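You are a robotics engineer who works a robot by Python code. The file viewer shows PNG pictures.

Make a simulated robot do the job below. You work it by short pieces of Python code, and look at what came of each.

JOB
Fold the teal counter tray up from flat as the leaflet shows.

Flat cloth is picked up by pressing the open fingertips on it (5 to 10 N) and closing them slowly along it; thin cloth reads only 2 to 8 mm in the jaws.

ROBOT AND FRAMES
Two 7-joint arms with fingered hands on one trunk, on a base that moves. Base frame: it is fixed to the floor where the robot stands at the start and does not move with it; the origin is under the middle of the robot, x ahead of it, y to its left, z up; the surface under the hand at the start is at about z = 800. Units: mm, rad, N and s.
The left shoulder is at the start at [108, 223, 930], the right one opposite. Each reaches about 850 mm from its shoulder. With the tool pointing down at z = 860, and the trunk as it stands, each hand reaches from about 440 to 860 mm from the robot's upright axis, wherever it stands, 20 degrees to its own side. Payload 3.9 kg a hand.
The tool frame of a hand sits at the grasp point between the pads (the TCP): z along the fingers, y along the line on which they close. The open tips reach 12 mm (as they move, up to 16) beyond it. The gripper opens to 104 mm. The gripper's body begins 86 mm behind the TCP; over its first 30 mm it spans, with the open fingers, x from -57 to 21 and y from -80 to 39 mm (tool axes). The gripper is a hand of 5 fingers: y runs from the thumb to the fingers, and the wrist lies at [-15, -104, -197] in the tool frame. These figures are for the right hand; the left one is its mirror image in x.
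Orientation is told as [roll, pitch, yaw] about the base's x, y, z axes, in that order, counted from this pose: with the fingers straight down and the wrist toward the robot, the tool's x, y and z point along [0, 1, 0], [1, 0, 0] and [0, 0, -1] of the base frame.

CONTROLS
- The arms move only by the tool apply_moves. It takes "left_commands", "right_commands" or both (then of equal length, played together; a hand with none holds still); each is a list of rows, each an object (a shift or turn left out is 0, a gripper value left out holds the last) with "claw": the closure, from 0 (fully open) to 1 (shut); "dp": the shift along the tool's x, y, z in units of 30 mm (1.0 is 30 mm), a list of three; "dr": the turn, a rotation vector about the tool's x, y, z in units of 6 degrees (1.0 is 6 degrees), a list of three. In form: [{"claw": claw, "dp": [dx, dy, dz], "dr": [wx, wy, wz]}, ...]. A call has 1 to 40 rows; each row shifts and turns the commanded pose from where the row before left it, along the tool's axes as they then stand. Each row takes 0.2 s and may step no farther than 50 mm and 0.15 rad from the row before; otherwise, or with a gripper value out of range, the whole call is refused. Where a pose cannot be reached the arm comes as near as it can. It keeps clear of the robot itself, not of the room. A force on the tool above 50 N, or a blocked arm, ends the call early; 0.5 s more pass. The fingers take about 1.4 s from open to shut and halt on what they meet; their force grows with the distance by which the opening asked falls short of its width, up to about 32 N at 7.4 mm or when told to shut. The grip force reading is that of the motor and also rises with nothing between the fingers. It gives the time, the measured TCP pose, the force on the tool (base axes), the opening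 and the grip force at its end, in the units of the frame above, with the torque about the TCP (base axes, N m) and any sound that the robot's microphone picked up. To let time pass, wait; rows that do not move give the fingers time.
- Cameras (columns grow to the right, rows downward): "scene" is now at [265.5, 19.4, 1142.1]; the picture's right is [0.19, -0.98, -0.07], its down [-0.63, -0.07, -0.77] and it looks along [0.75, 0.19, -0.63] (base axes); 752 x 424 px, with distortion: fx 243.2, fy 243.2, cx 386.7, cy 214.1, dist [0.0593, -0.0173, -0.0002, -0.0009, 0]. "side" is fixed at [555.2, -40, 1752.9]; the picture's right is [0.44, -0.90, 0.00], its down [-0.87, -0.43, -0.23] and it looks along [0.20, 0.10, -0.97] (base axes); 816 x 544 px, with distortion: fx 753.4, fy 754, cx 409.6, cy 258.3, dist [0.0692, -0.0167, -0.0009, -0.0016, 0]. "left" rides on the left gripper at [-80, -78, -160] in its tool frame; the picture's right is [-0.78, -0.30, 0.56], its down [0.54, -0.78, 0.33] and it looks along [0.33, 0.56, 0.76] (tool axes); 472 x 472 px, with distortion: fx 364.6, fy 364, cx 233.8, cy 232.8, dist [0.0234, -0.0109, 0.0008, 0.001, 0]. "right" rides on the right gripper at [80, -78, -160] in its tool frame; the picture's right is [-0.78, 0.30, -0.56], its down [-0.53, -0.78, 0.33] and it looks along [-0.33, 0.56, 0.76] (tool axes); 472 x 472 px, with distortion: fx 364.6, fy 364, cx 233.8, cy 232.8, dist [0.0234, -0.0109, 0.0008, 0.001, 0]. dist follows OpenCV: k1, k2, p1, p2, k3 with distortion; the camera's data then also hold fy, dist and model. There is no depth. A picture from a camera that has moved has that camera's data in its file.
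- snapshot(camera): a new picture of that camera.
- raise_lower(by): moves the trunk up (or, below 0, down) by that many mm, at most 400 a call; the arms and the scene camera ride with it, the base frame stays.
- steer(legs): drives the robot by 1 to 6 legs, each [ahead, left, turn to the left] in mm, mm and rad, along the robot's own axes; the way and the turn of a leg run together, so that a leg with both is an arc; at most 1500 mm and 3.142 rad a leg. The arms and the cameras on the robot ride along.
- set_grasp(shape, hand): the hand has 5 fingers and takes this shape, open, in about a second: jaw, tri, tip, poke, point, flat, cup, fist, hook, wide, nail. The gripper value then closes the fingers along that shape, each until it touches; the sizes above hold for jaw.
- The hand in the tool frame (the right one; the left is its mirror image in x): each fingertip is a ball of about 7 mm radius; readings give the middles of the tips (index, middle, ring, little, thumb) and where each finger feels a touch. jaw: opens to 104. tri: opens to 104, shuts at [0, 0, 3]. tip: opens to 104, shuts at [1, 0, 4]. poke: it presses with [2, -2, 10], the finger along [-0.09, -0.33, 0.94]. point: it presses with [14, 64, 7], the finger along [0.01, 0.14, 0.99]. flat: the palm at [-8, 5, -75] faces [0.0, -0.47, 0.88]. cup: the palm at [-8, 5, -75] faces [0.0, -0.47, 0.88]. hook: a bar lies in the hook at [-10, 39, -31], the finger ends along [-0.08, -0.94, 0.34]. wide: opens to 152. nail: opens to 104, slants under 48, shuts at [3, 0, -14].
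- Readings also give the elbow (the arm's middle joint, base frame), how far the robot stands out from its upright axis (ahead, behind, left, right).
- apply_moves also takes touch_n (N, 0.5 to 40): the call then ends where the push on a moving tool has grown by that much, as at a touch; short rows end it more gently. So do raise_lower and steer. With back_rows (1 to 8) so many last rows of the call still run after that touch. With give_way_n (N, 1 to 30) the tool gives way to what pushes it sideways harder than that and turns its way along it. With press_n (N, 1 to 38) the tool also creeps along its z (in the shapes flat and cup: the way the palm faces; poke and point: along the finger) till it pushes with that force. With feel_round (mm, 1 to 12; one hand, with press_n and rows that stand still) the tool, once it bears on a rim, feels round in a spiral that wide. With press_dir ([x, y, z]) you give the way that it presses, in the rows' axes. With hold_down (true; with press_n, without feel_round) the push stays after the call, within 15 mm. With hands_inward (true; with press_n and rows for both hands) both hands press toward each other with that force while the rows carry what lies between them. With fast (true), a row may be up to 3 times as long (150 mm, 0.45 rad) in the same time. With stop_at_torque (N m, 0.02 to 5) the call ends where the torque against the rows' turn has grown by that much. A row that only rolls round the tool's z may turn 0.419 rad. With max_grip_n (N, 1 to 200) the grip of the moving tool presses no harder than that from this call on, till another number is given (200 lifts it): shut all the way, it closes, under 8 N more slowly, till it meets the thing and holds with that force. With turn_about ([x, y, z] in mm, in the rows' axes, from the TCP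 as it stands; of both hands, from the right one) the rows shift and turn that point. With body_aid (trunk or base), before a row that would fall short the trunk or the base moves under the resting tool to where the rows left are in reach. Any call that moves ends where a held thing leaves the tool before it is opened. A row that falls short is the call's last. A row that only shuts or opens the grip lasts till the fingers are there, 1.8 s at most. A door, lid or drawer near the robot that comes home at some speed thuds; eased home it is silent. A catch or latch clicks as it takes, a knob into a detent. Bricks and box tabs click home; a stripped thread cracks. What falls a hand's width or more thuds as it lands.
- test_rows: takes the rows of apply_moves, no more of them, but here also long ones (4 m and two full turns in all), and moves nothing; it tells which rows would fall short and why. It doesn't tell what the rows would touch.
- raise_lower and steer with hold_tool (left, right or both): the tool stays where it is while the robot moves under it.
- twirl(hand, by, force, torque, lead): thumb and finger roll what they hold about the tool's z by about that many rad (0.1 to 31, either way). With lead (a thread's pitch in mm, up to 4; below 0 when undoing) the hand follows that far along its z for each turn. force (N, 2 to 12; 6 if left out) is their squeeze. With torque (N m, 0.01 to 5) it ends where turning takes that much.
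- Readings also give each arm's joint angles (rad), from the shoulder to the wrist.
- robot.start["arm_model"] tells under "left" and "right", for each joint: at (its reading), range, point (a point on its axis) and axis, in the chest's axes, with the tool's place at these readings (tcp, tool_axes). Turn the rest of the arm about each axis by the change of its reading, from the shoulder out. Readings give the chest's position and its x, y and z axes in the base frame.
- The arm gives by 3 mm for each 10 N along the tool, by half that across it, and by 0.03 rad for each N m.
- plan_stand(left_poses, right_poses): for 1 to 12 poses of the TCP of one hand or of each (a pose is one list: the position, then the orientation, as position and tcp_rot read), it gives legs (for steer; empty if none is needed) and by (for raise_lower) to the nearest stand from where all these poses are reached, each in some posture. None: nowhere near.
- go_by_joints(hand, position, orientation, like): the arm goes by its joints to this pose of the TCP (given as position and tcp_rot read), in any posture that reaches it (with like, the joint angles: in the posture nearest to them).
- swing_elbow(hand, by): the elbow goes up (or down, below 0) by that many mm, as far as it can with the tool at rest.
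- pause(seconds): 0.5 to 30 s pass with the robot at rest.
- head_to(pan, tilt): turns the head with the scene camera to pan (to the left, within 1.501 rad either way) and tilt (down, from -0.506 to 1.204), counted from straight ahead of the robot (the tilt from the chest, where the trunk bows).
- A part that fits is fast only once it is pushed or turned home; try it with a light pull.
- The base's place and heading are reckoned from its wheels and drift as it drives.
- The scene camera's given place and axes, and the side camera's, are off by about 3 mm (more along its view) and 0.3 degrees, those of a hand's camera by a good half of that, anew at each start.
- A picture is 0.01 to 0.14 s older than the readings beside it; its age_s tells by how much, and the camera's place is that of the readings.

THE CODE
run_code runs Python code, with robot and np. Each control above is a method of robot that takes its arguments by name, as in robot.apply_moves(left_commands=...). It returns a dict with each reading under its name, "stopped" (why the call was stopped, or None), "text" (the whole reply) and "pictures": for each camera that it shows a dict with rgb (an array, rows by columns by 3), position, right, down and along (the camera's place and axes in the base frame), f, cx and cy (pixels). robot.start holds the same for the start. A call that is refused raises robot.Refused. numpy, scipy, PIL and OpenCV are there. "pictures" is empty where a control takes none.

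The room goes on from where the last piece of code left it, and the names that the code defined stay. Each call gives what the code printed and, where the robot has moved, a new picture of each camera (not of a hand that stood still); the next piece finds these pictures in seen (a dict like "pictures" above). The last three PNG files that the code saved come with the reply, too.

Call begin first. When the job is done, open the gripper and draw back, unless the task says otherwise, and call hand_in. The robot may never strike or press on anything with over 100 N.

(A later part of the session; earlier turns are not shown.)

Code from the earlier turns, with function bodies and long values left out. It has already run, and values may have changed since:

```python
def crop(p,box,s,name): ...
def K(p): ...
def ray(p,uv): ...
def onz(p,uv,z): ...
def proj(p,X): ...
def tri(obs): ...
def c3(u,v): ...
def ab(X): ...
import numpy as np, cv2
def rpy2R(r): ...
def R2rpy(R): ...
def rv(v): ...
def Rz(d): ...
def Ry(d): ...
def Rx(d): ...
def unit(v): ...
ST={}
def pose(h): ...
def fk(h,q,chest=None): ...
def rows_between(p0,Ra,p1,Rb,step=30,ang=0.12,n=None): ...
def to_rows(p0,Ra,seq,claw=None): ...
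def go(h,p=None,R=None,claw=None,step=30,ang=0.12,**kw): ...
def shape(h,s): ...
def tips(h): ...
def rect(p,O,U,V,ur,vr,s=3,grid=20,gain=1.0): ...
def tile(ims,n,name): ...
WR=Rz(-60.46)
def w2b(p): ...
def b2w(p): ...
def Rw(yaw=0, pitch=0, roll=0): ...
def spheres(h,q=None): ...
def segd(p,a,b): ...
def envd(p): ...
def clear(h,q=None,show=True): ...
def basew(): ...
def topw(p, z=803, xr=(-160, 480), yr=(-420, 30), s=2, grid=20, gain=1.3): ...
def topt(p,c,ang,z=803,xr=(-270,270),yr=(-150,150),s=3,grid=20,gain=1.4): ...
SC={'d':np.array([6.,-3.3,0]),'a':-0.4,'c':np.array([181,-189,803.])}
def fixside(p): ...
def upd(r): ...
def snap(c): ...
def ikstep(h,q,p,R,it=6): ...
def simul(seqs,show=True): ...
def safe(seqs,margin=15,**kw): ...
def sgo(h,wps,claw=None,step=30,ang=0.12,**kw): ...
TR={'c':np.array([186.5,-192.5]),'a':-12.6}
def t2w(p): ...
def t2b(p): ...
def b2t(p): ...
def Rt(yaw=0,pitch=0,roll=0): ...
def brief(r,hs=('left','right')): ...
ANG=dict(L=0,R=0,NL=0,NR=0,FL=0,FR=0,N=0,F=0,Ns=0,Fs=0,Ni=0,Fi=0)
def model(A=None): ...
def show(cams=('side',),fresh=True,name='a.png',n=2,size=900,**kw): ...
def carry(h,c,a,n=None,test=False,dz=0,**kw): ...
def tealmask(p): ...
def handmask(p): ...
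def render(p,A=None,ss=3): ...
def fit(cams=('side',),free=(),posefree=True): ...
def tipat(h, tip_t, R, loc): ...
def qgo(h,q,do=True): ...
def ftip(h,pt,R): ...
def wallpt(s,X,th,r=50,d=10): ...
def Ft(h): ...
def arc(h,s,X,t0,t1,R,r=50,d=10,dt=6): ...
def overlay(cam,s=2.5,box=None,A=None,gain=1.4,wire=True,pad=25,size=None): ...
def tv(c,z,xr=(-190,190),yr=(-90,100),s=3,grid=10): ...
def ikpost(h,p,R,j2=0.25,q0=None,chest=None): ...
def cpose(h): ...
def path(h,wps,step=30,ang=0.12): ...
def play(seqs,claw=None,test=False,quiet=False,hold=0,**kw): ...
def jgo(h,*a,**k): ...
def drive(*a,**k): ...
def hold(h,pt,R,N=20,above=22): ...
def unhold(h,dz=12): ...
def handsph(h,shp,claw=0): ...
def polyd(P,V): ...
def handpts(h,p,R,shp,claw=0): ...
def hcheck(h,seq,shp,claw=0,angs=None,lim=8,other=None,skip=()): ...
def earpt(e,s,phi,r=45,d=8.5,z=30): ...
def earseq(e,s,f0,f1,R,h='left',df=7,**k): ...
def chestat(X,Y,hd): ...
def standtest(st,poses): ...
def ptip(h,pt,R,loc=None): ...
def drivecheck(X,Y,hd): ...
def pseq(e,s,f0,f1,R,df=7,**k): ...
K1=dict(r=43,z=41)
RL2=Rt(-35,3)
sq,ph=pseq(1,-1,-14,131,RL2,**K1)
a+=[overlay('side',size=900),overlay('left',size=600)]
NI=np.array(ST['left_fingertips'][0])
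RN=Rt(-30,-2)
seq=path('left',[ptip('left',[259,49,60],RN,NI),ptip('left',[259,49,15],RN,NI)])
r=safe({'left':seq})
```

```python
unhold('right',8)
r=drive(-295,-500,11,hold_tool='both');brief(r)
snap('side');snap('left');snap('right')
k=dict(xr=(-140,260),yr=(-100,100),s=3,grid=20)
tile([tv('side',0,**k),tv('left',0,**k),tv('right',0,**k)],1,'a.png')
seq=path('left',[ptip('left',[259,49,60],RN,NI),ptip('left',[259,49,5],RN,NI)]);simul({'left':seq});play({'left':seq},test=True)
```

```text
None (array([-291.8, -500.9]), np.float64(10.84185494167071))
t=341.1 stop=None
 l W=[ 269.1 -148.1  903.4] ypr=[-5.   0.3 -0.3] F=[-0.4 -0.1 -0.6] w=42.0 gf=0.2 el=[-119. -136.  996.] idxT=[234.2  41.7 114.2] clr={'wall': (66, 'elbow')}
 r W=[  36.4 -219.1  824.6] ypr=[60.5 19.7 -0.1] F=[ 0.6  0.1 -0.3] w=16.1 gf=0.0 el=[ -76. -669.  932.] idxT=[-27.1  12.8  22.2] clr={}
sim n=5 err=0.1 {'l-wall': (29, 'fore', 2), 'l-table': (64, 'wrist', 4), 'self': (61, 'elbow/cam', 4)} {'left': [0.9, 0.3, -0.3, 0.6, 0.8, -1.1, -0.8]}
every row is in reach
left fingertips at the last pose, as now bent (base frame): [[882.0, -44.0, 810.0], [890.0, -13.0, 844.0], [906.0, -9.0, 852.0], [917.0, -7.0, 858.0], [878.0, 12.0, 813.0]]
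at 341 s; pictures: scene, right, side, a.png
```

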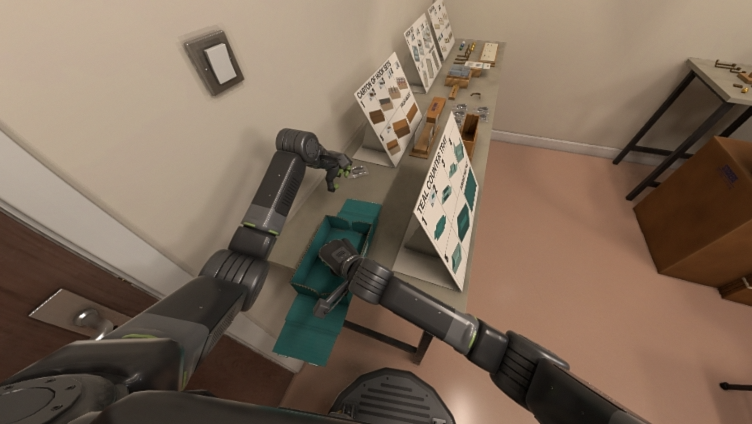

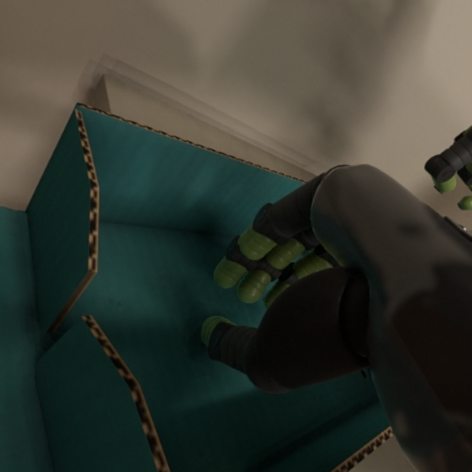

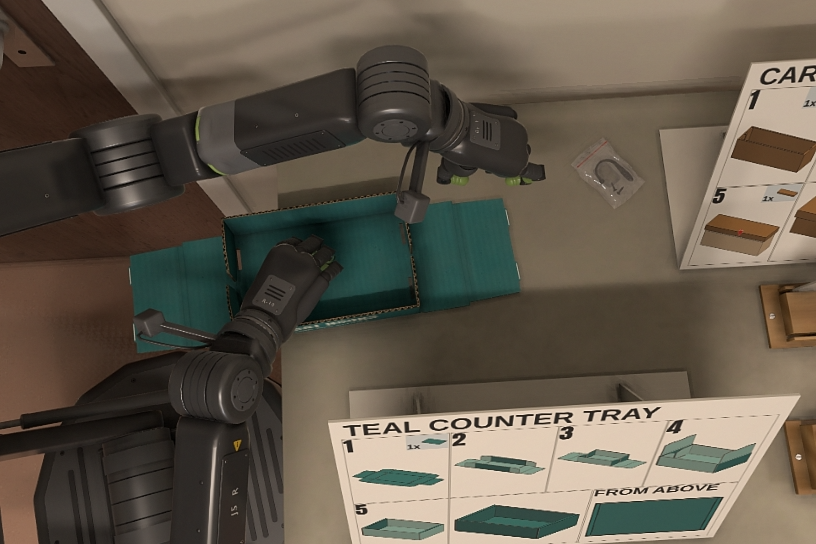

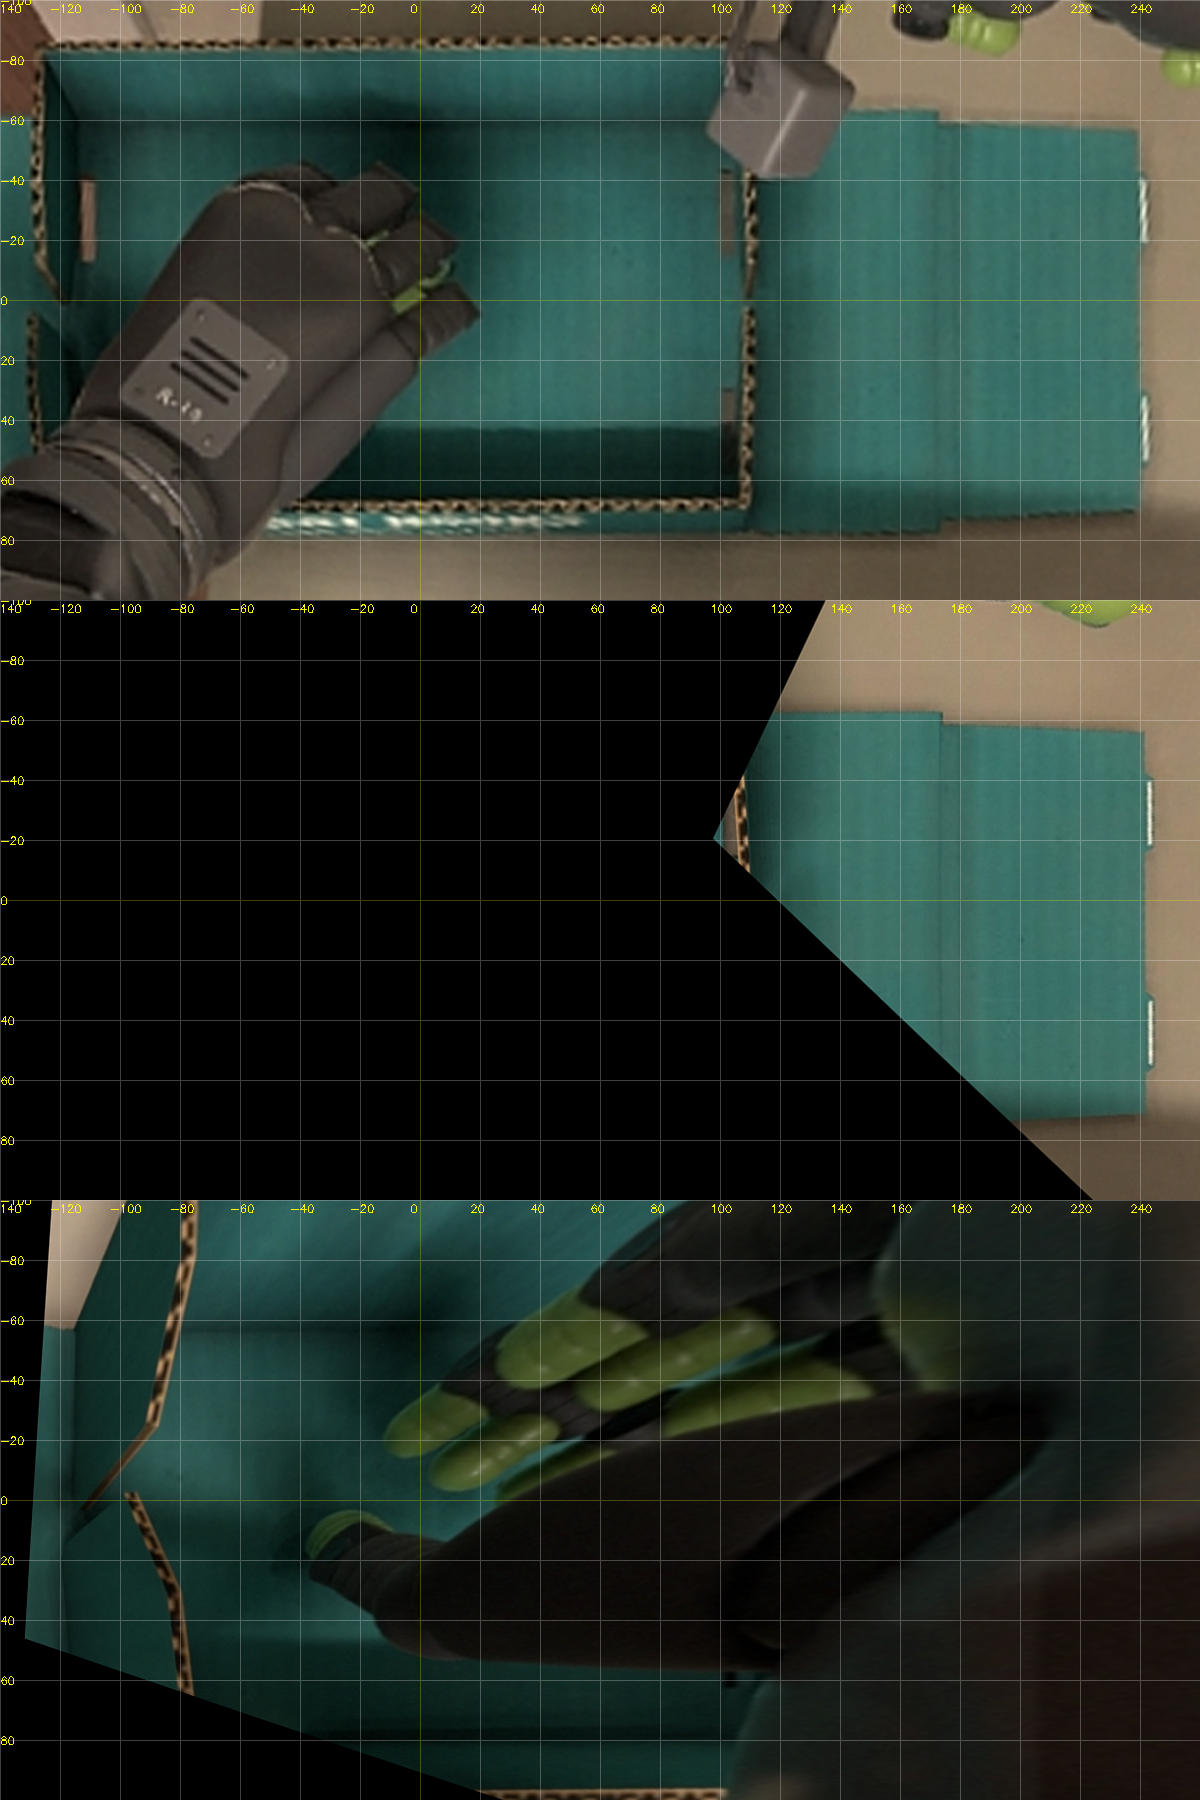

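```python
SC['d']=SC['d']+np.array([2,-0.5,0]);TR['c']=TR['c']+[-2,-9];TR['a']+=0.5
def hold(h,pt,R,N=20,above=22):
    go(h,t2b([pt[0],pt[1],above]),R,quiet=True)
    r=go(h,t2b([pt[0],pt[1],3]),R,step=3,touch_n=3,quiet=True)
    assert r['stopped'],'no touch'
    return play({h:[cpose(h)]*5},press_n=N,hold_down=True,press_dir=[float(x) for x in R.T@[0,0,-1]])
RH=Rt(56,20)
hold('right',(-22,3),RH,18,above=22)
snap('side');fit();snap('left')
a=[overlay('side',size=900),overlay('left',size=600)]
RN=Rt(-30,-2)
r=safe({'left':path('left',[ptip('left',[259,49,60],RN,NI),ptip('left',[259,49,15],RN,NI)])});print(b2t(tips('left')))
r=go('left',*ptip('left',[259,49,0],RN,NI),step=2,touch_n=2);print(b2t(tips('left')))
snap('side');snap('left');a+=[overlay('side',size=900),overlay('left',size=600,box=(150,150,400,400))]
tile(a,2,'a.png')
```

```text
t=344.7 stop=None
 r W=[  42.2 -222.2  818.4] ypr=[61.7 20.6  0. ] F=[-1.4 -4.6 17.5] w=15.9 gf=0.1 el=[ -75. -671.  930.] idxT=[-19.   18.2  16.3] clr={'leaf': (68, 'fore')} touch=[None, None, None, None, [3.2, -14.0, 10.7]]
fit 9958 [  66.3 -220.4] 5.6 {}
sim n=5 err=0.1 {'l-wall': (35, 'fore', 2), 'l-table': (74, 'wrist', 4), 'self': (67, 'elbow/cam', 4)} {'left': [0.9, 0.3, -0.3, 0.7, 0.8, -1.1, -0.7]}
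t=346.6 stop=None
 l W=[ 294.3 -133.2  806.7] ypr=[-24.4  -1.8   0.1] F=[-0.2  0.4  0. ] w=42.0 gf=0.0 el=[ -83. -146. 1026.] idxT=[259.2  49.8  16.5] clr={'wall': (35, 'fore')}
[[259.2  49.8  16.5]
 [237.7  73.7  49.1]
 [244.2  89.   57.8]
 [247.5  98.7  64.1]
 [210.   78.5  19.1]]
t=348.9 stop=stopped in row 8 (left hand): the force on the tool changed by as much as was asked; the commanded pose now lies on the row's line, as far along as the tool got
 l W=[ 296.1 -132.   795.2] ypr=[-24.4  -1.8   0.1] F=[ 0.2 -1.1  1.7] w=42.0 gf=0.1 el=[ -78. -150. 1026.] idxT=[261.1  50.9   5. ] clr={'wall': (35, 'fore')} touch=[[-5.6, 24.4, -7.8], None, None, None, None]
[[261.1  50.9   5. ]
 [239.6  74.8  37.6]
 [246.1  90.1  46.3]
 [249.4  99.8  52.6]
 [211.9  79.5   7.6]]
at 349 s; pictures: scene, right, left, side, a.png
```

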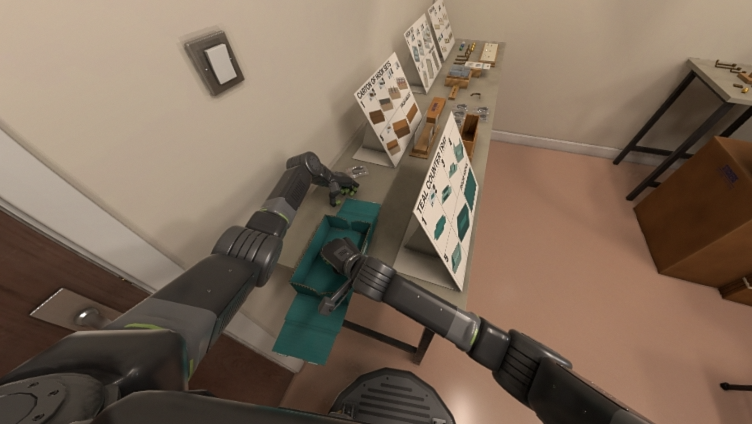

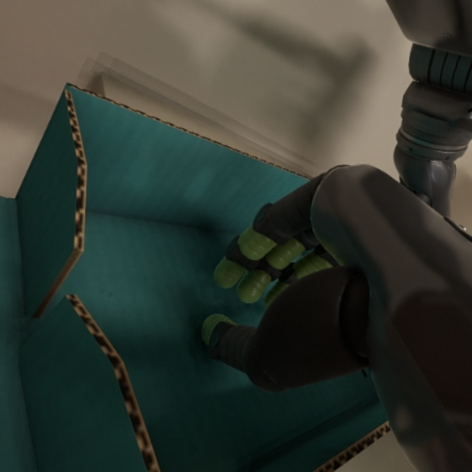

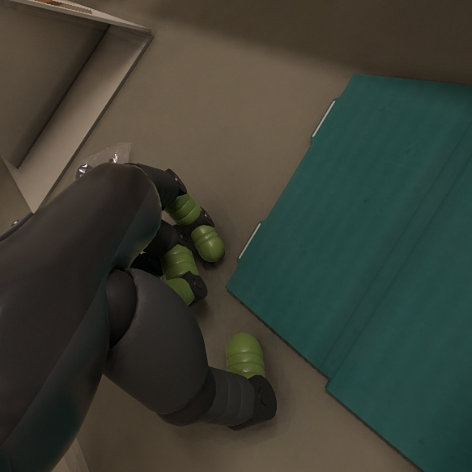

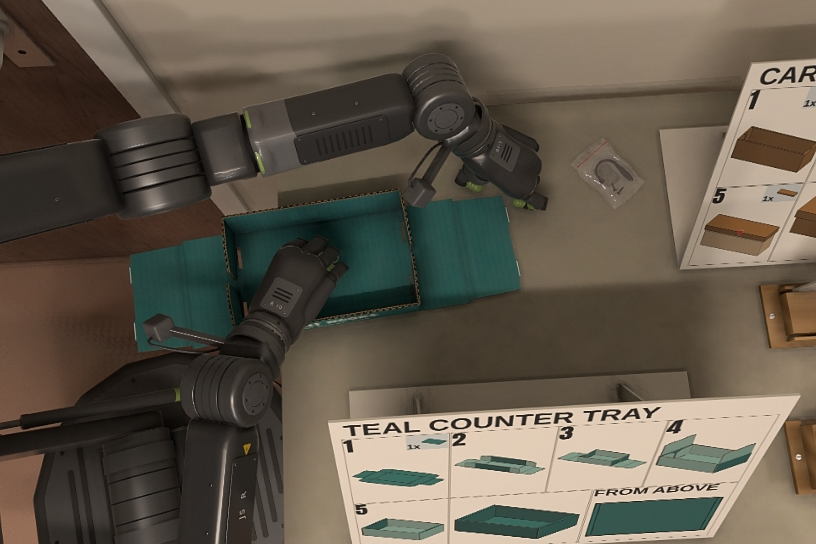

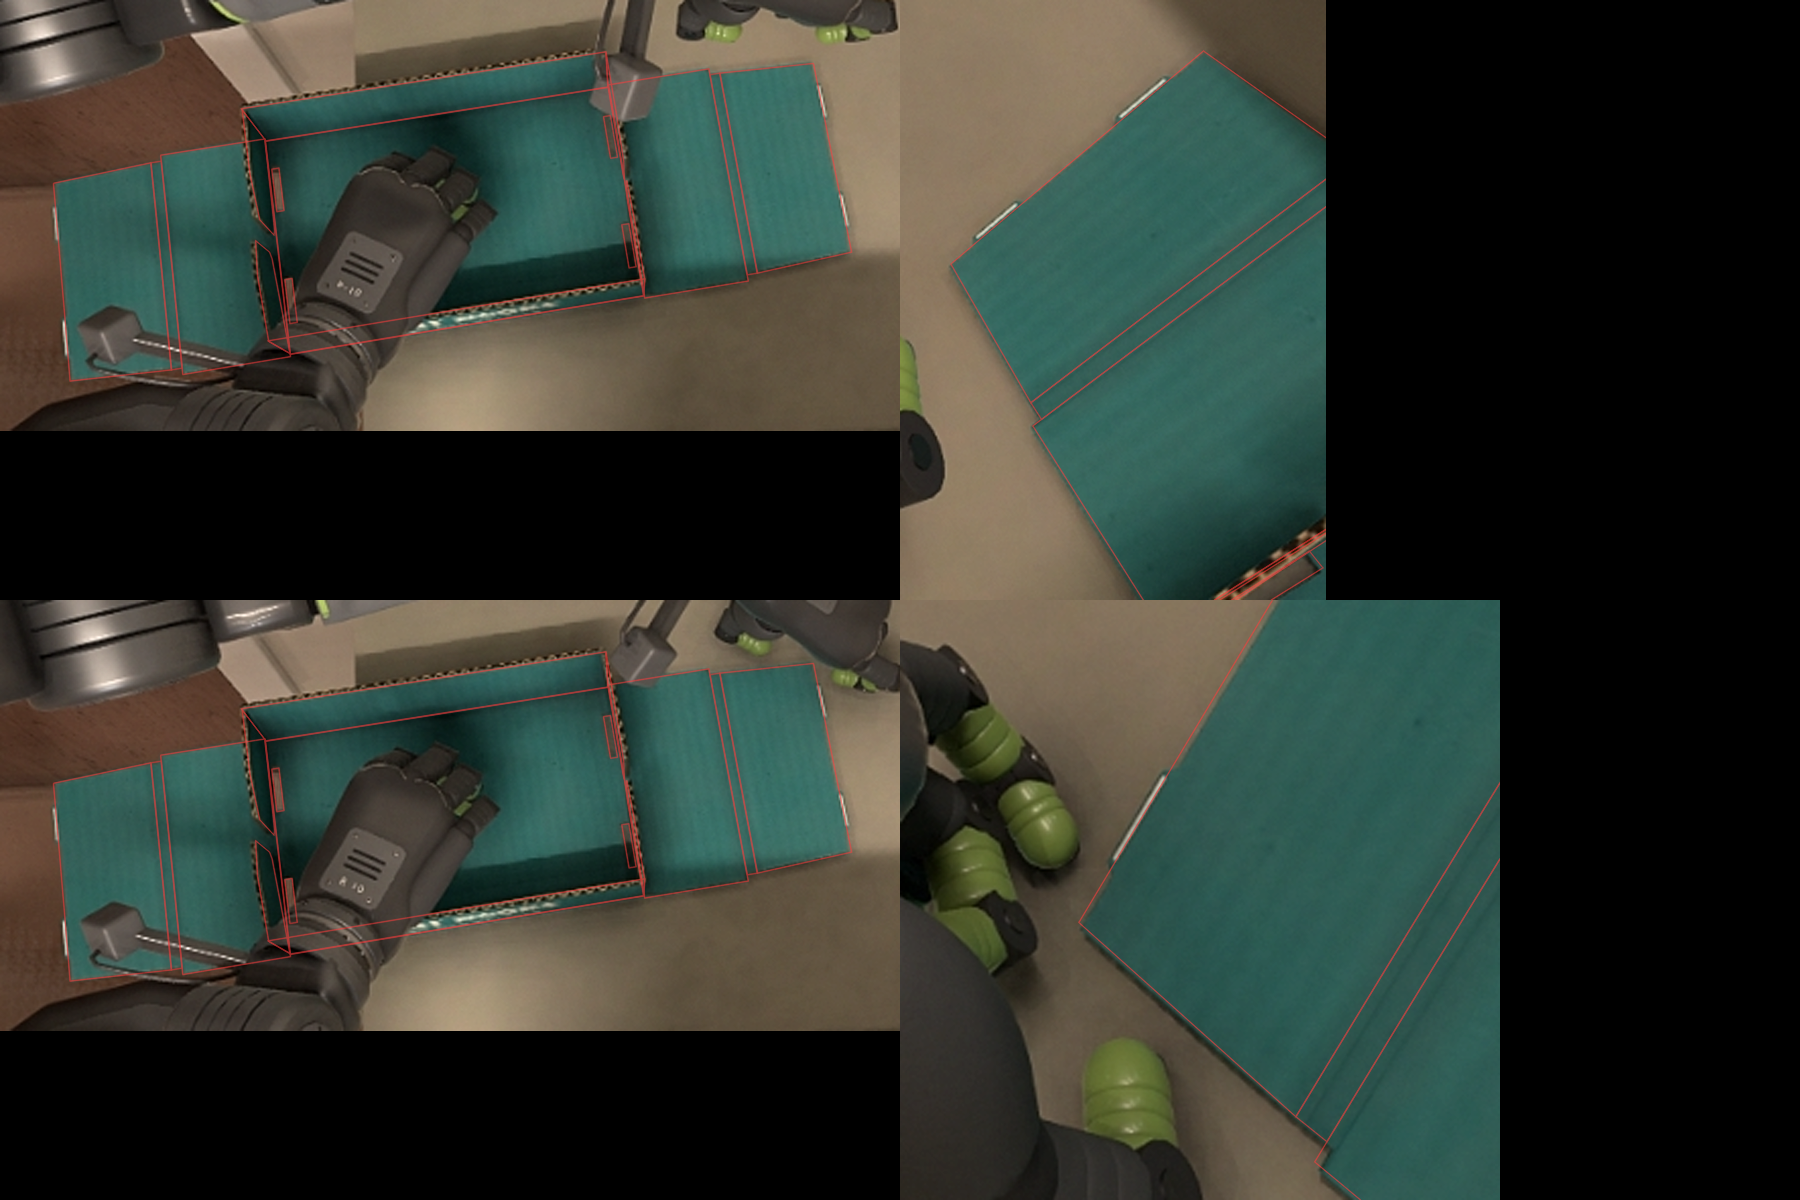

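```python
def dT(v): return WR@Rz(TR['a'])@np.array(v,float)
p,R=cpose('left')
r=play({'left':rows_between(p,R,p+dT([-5,5,0]),R,n=3)},press_n=2.5)
a=[]
for i in range(3):
    p,R=cpose('left')
    r=play({'left':rows_between(p,R,p+dT([-5,0,0]),R,n=3)},press_n=2.5,hold=1);print('Ft',Ft('left'),Ft('right'))
    snap('left');a.append(overlay('left',size=600,box=(150,150,400,400)))
    if Ft('left')[0]>7: break
tile(a,3,'a.png')
```

```text
t=350.0 stop=None
 l W=[ 290.2 -127.9  795.8] ypr=[-24.5  -1.6   0.1] F=[ 0.6 -0.8  2.1] w=42.3 gf=0.1 el=[ -84. -147. 1021.] idxT=[256.9  54.8   4.1] clr={'wall': (31, 'fore')} touch=[[-5.3, 26.4, -4.9], None, None, None, None]
t=351.0 stop=None
 l W=[ 285.9 -128.5  794.6] ypr=[-24.5  -1.9  -0. ] F=[ 0.9 -0.2  1.4] w=41.5 gf=0.2 el=[ -95. -145. 1015.] idxT=[251.   55.2   3.8] clr={'wall': (30, 'fore')} touch=[[-5.3, 23.7, -5.8], None, None, None, None]
Ft [ 0.9 -0.3  1.4] [ 1.6 -0.5 18.2]
t=352.2 stop=None
 l W=[ 281.1 -129.9  794.7] ypr=[-24.2  -1.8   0.1] F=[2.2 0.  4.6] w=42.9 gf=0.0 el=[ -98. -143. 1011.] idxT=[247.1  53.7   4.5] clr={'wall': (31, 'fore')} touch=[[-3.8, 26.1, -6.9], None, None, None, None]
Ft [ 2.2 -0.2  4.6] [ 1.6  1.6 17.3]
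t=353.6 stop=None
 l W=[ 278.6 -129.5  795.9] ypr=[-24.2  -1.8   0.2] F=[6.7 1.3 1.2] w=42.7 gf=0.1 el=[-104. -143. 1007.] idxT=[245.7  53.7   4.5] clr={'wall': (33, 'fore')} touch=[[-4.5, 26.8, -5.6], None, None, None, None]
Ft [6.8 0.6 1.2] [-0.6  1.5 17. ]
at 354 s; pictures: scene, left, side, a.png
```

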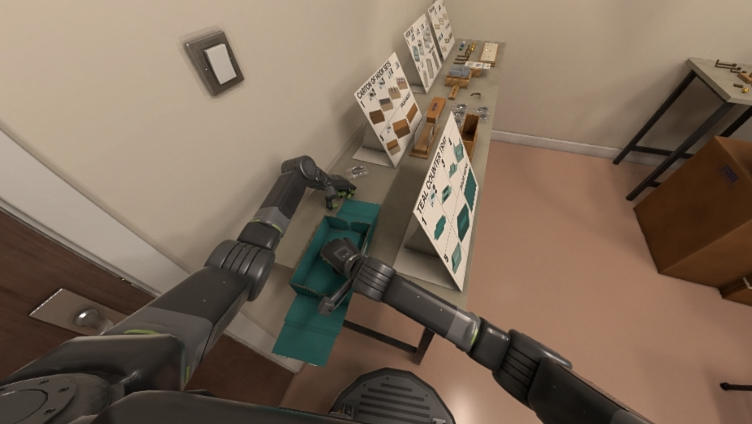

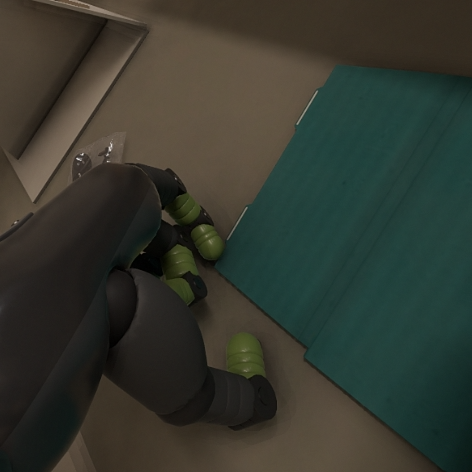

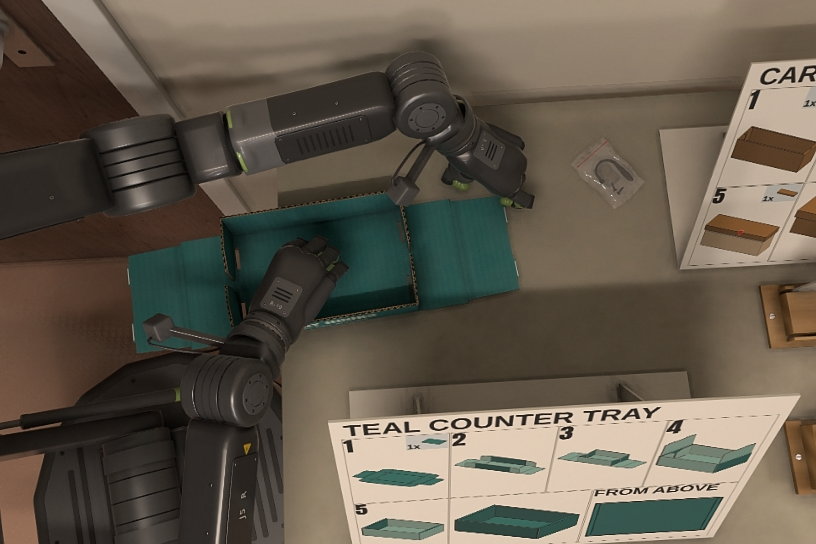

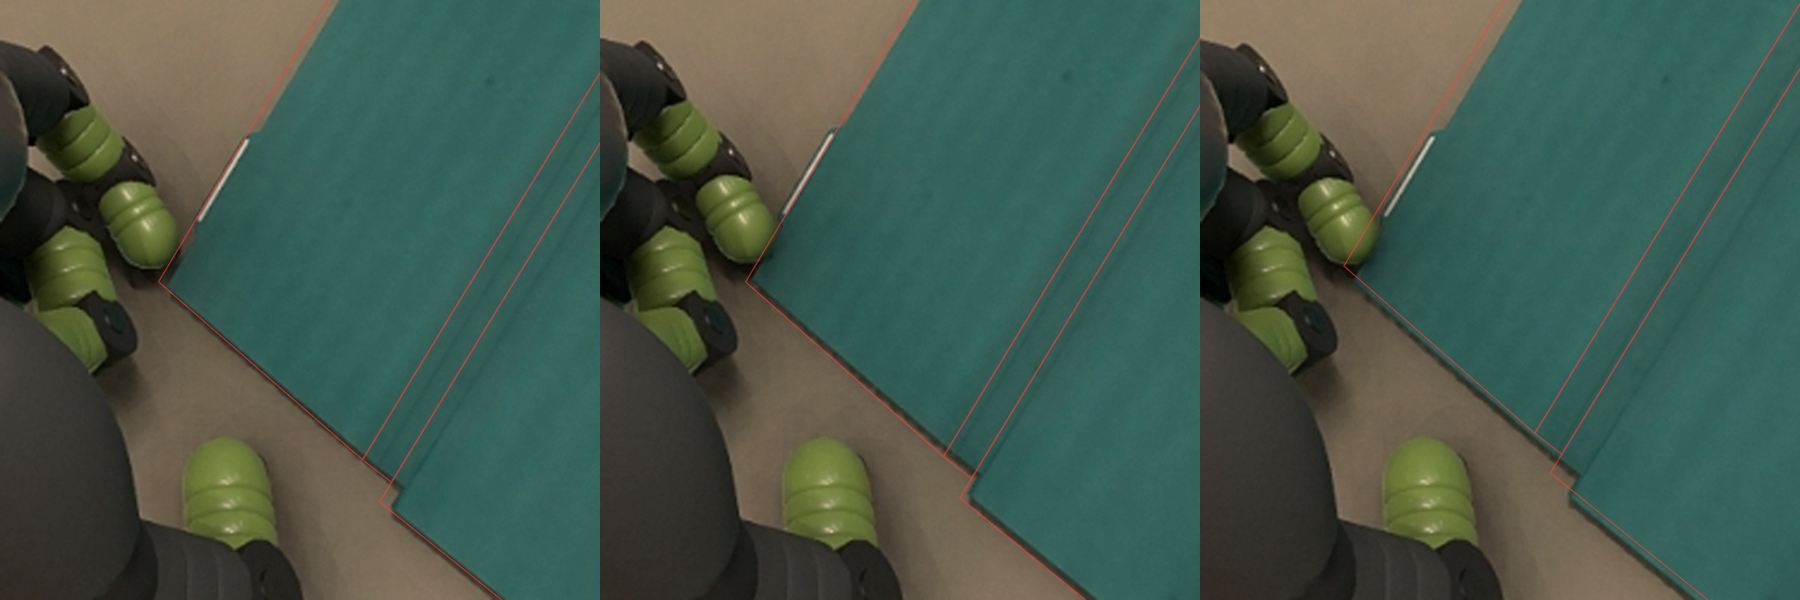

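```python
TR['c']=TR['c']+[-3,0]
p,R=cpose('left')
r=play({'left':rows_between(p,R,p+dT([-0.5,0,8]),R,n=5)},hold=2);print('Ft',Ft('left'),Ft('right'))
snap('left');snap('scene');snap('side')
tile([overlay('left',size=700,box=(150,100,450,400)),overlay('scene',size=700,box=(300,160,420,280)),overlay('side',size=700,box=(380,150,560,330))],3,'a.png')
```

```text
t=355.2 stop=None
 l W=[ 277.2 -129.5  802.8] ypr=[-24.1  -1.9  -0.1] F=[7.9 1.3 0.7] w=42.3 gf=0.1 el=[-100. -141. 1008.] idxT=[245.9  53.9  13.1] clr={'wall': (31, 'fore')} touch=[[-5.5, 24.6, -7.0], None, None, None, None]
Ft [7.9 0.5 0.7] [-2.5 -0.8 17.2]
at 355 s; pictures: scene, right, left, side
```

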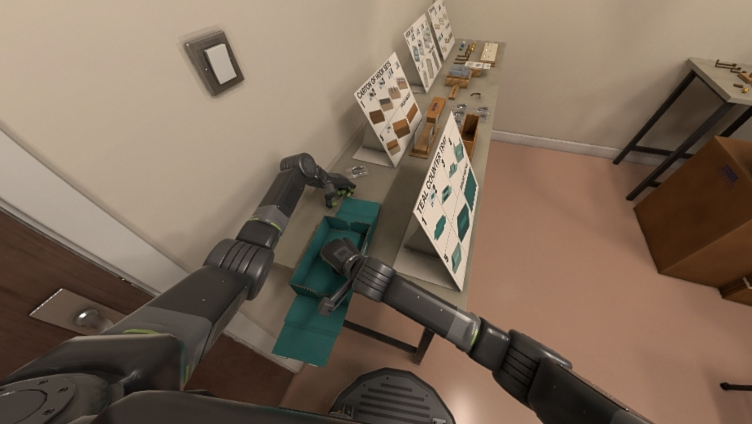

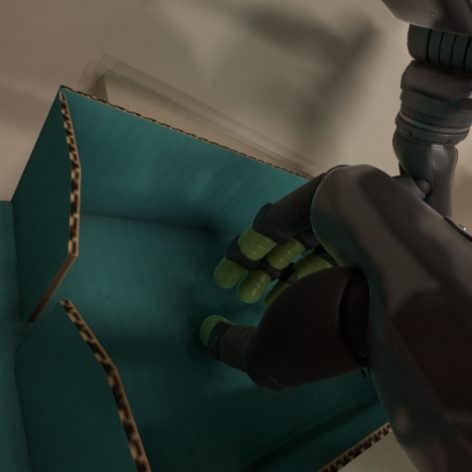

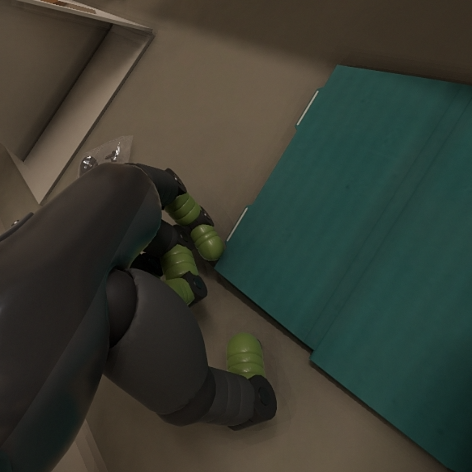

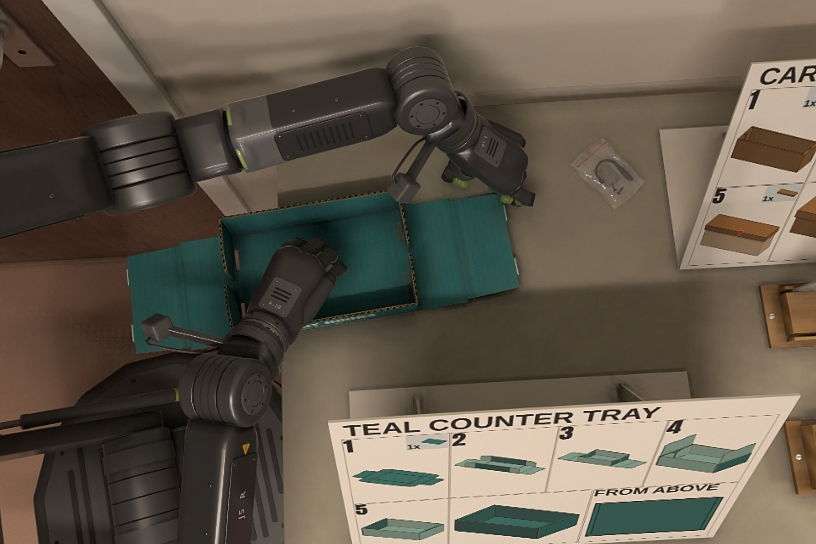

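```python
a=[]
for d in ([-1.5,0,9],[-3.5,0,8],[-5,0,2],[-6,0,0]):
    p,R=cpose('left')
    r=play({'left':rows_between(p,R,p+dT(d),R,n=4)},hold=2);print('Ft',Ft('left'),Ft('right'))
    snap('left');a.append(overlay('left',size=450,box=(150,100,450,400),wire=False))
    if Ft('left')[0]>11: break
tile(a,4,'a.png')
```

```text
t=356.9 stop=None
 l W=[ 276.6 -128.5  811.9] ypr=[-24.2  -1.8  -0.1] F=[8.1 1.4 0.8] w=42.2 gf=0.0 el=[-104. -137. 1005.] idxT=[245.4  54.9  22.2] clr={'wall': (31, 'fore')} touch=[[-5.5, 24.7, -6.5], None, None, None, None]
Ft [8.2 0.6 0.8] [-5.  -2.6 17.6]
t=358.2 stop=None
 l W=[ 273.6 -129.2  821.4] ypr=[-24.1  -1.6  -0.1] F=[8.2 2.8 2.8] w=42.2 gf=0.0 el=[-110. -134. 1007.] idxT=[242.3  54.6  31.8] clr={'wall': (31, 'fore')} touch=[[-4.7, 23.9, -6.5], None, None, None, None]
Ft [8.4 2.  2.8] [-4.3 -2.  18.1]
t=359.8 stop=None
 l W=[ 269.  -129.6  824.6] ypr=[-24.   -1.4  -0.2] F=[12.3  4.8  4.1] w=43.3 gf=0.0 el=[-111. -131. 1004.] idxT=[238.3  55.1  33.5] clr={'wall': (31, 'fore')} touch=[[-3.8, 26.6, -5.9], None, None, None, None]
Ft [12.7  3.6  4.1] [-4.8 -2.1 18.2]
at 360 s; pictures: scene, left, side, a.png
```

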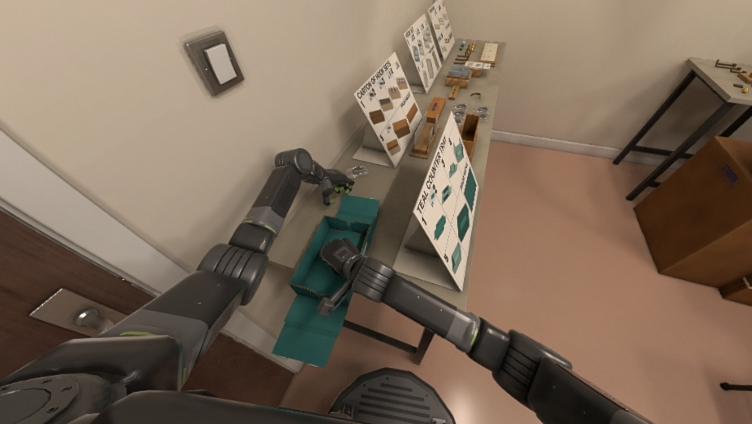

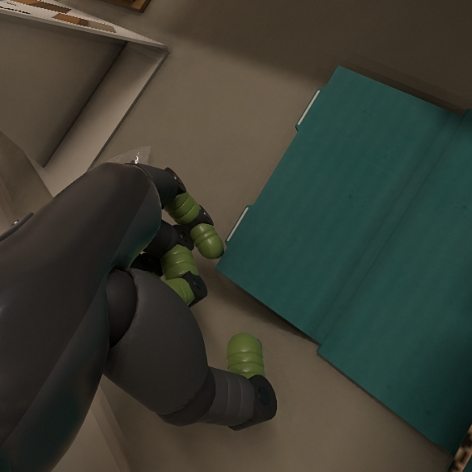

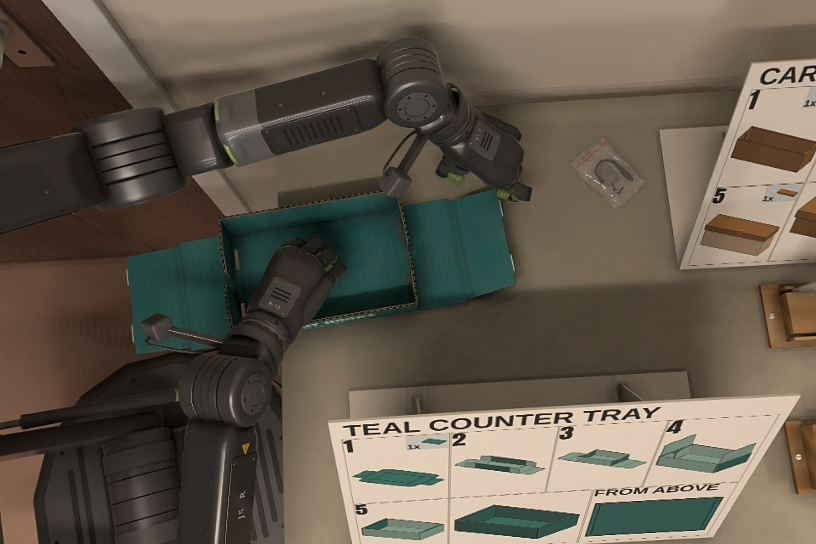

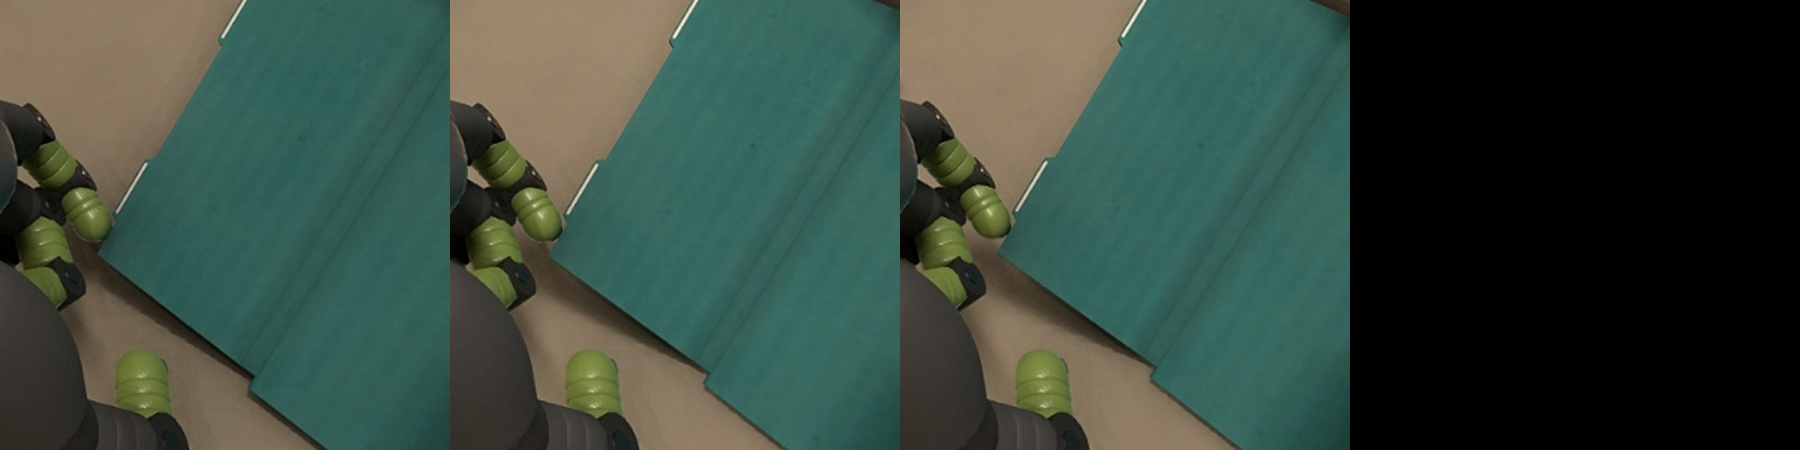

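```python
def edgept(b):
    b=np.radians(b);return np.array([6.5*np.cos(b/2)+61.5*np.cos(b),0,6.5*np.sin(b/2)+61.5*np.sin(b)])
beta=25;a=[]
for b1 in (40,55,70,85,100):
    u=np.array([np.cos(np.radians(beta)),0,np.sin(np.radians(beta))]);fc=Ft('left')@u
    ex=np.clip((fc-6)*0.33,-1.5,3);p,R=cpose('left');seq=[]
    comp0=6*0.33
    for b in np.linspace(beta,b1,5)[1:]:
        ub=np.array([np.cos(np.radians(b)),0,np.sin(np.radians(b))])
        seq.append((p+dT(edgept(b)-edgept(beta)+ex*u-comp0*(ub-u)),R))
    r=safe({'left':seq},hold=2);beta=b1;print(b1,'Ft',Ft('left'),Ft('right'))
    snap('left');a.append(overlay('left',size=360,box=(150,100,450,400),wire=False))
    if np.linalg.norm(Ft('left'))<1.3 or np.linalg.norm(Ft('left'))>16: break
tile(a,5,'a.png')
```

```text
sim n=4 err=0.0 {'l-wall': (32, 'fore', 0), 'l-handle': (72, 'elbow', 3), 'self': (73, 'elbow/cam', 0)} {'left': [0.8, 0.4, -0.3, 1.1, 0.8, -1.2, -0.6]}
t=361.5 stop=None
 l W=[ 262.1 -130.6  840.8] ypr=[-24.2  -1.4  -0.1] F=[7.1 2.5 5.4] w=40.6 gf=0.0 el=[-119. -129. 1002.] idxT=[229.2  55.4  50.5] clr={'wall': (32, 'fore'), 'handle': (69, 'elbow')} touch=[[-5.4, 23.9, -6.3], None, None, None, None]
40 Ft [7.3 1.8 5.4] [-4.4 -1.1 18. ]
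sim n=4 err=0.0 {'l-wall': (33, 'fore', 0), 'l-handle': (61, 'elbow', 3), 'self': (77, 'elbow/cam', 0)} {'left': [0.8, 0.4, -0.3, 1.1, 0.8, -1.3, -0.5]}
t=363.3 stop=None
 l W=[ 249.3 -131.4  849.8] ypr=[-24.3  -1.7  -0.2] F=[3.1 0.4 3.1] w=42.0 gf=0.1 el=[-127. -124.  993.] idxT=[216.   55.1  60.9] clr={'wall': (32, 'fore'), 'handle': (58, 'elbow')} touch=[[-4.4, 24.6, -7.1], None, None, None, None]
55 Ft [3.1 0.1 3.1] [-3.  -0.8 16.6]
sim n=4 err=0.0 {'l-wall': (34, 'fore', 0), 'l-handle': (49, 'elbow', 3)} {'left': [0.7, 0.4, -0.3, 1.2, 0.8, -1.3, -0.5]}
t=365.4 stop=None
 l W=[ 233.  -132.5  855.5] ypr=[-24.6  -2.1  -0.2] F=[-1.   0.1 -0.2] w=41.5 gf=0.0 el=[-143. -112.  988.] idxT=[202.   55.5  65.4] clr={'wall': (34, 'fore'), 'handle': (46, 'elbow')}
70 Ft [-1.   0.2 -0.2] [-3.3 -1.7 17.8]
at 365 s; pictures: scene, left, side, a.png
```

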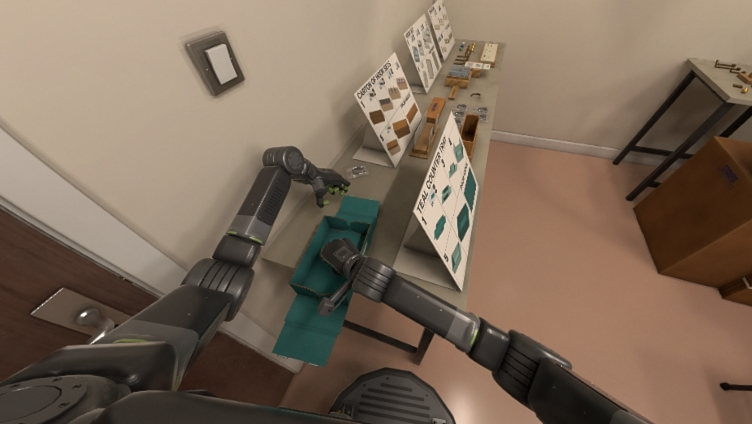

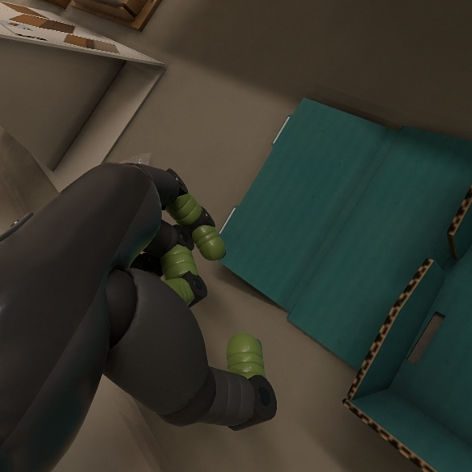

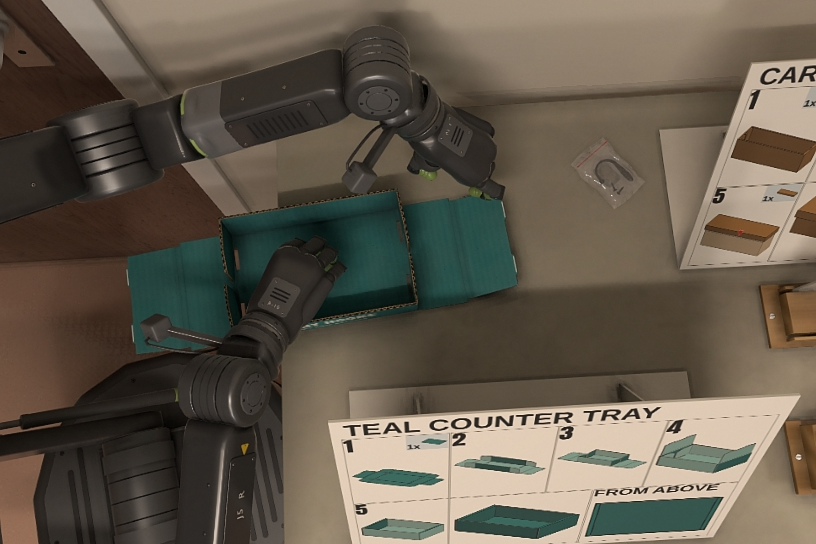

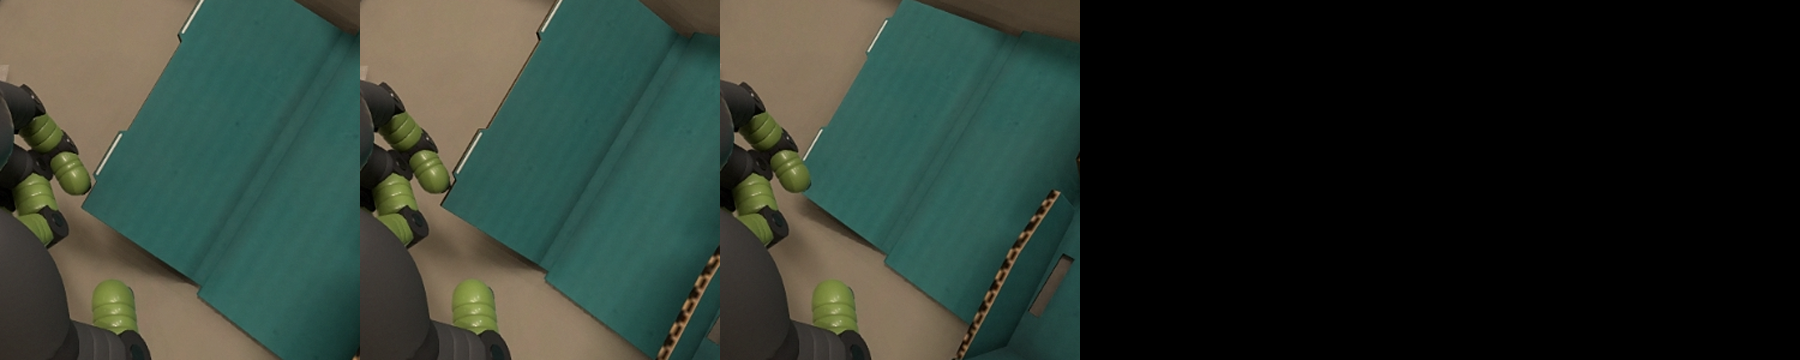

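```python
p,R=cpose('left')
r=sgo('left',[(p+dT([55,0,5]),R)])
snap('side');snap('left');ANG['Fs']=10;ANG['Fi']=10
fit(('side',))
for c in ('left',):
    print(c)
fit(('left','side'),('Fi',),posefree=False)
tile([overlay('side',size=900),overlay('left',size=700,box=(150,50,472,400))],2,'a.png')
```

```text
sim n=2 err=0.1 {'l-wall': (30, 'fore', 1), 'l-handle': (73, 'elbow', 0), 'self': (79, 'elbow/cam', 1)} {'left': [0.9, 0.3, -0.3, 0.9, 0.8, -1.2, -0.6]}
t=366.3 stop=None
 l W=[ 290.  -128.8  860.2] ypr=[-24.6  -2.1  -0.3] F=[0.6 0.2 0.6] w=41.5 gf=0.1 el=[ -85. -131. 1030.] idxT=[259.1  53.6  70. ] clr={'wall': (29, 'fore')}
fit 10815 [  63.2 -220.5] 6.1 {}
left
fit 75268 [  63.2 -220.5] 6.1 {'Fi': 14.6}
at 366 s; pictures: scene, left, side, a.png
```

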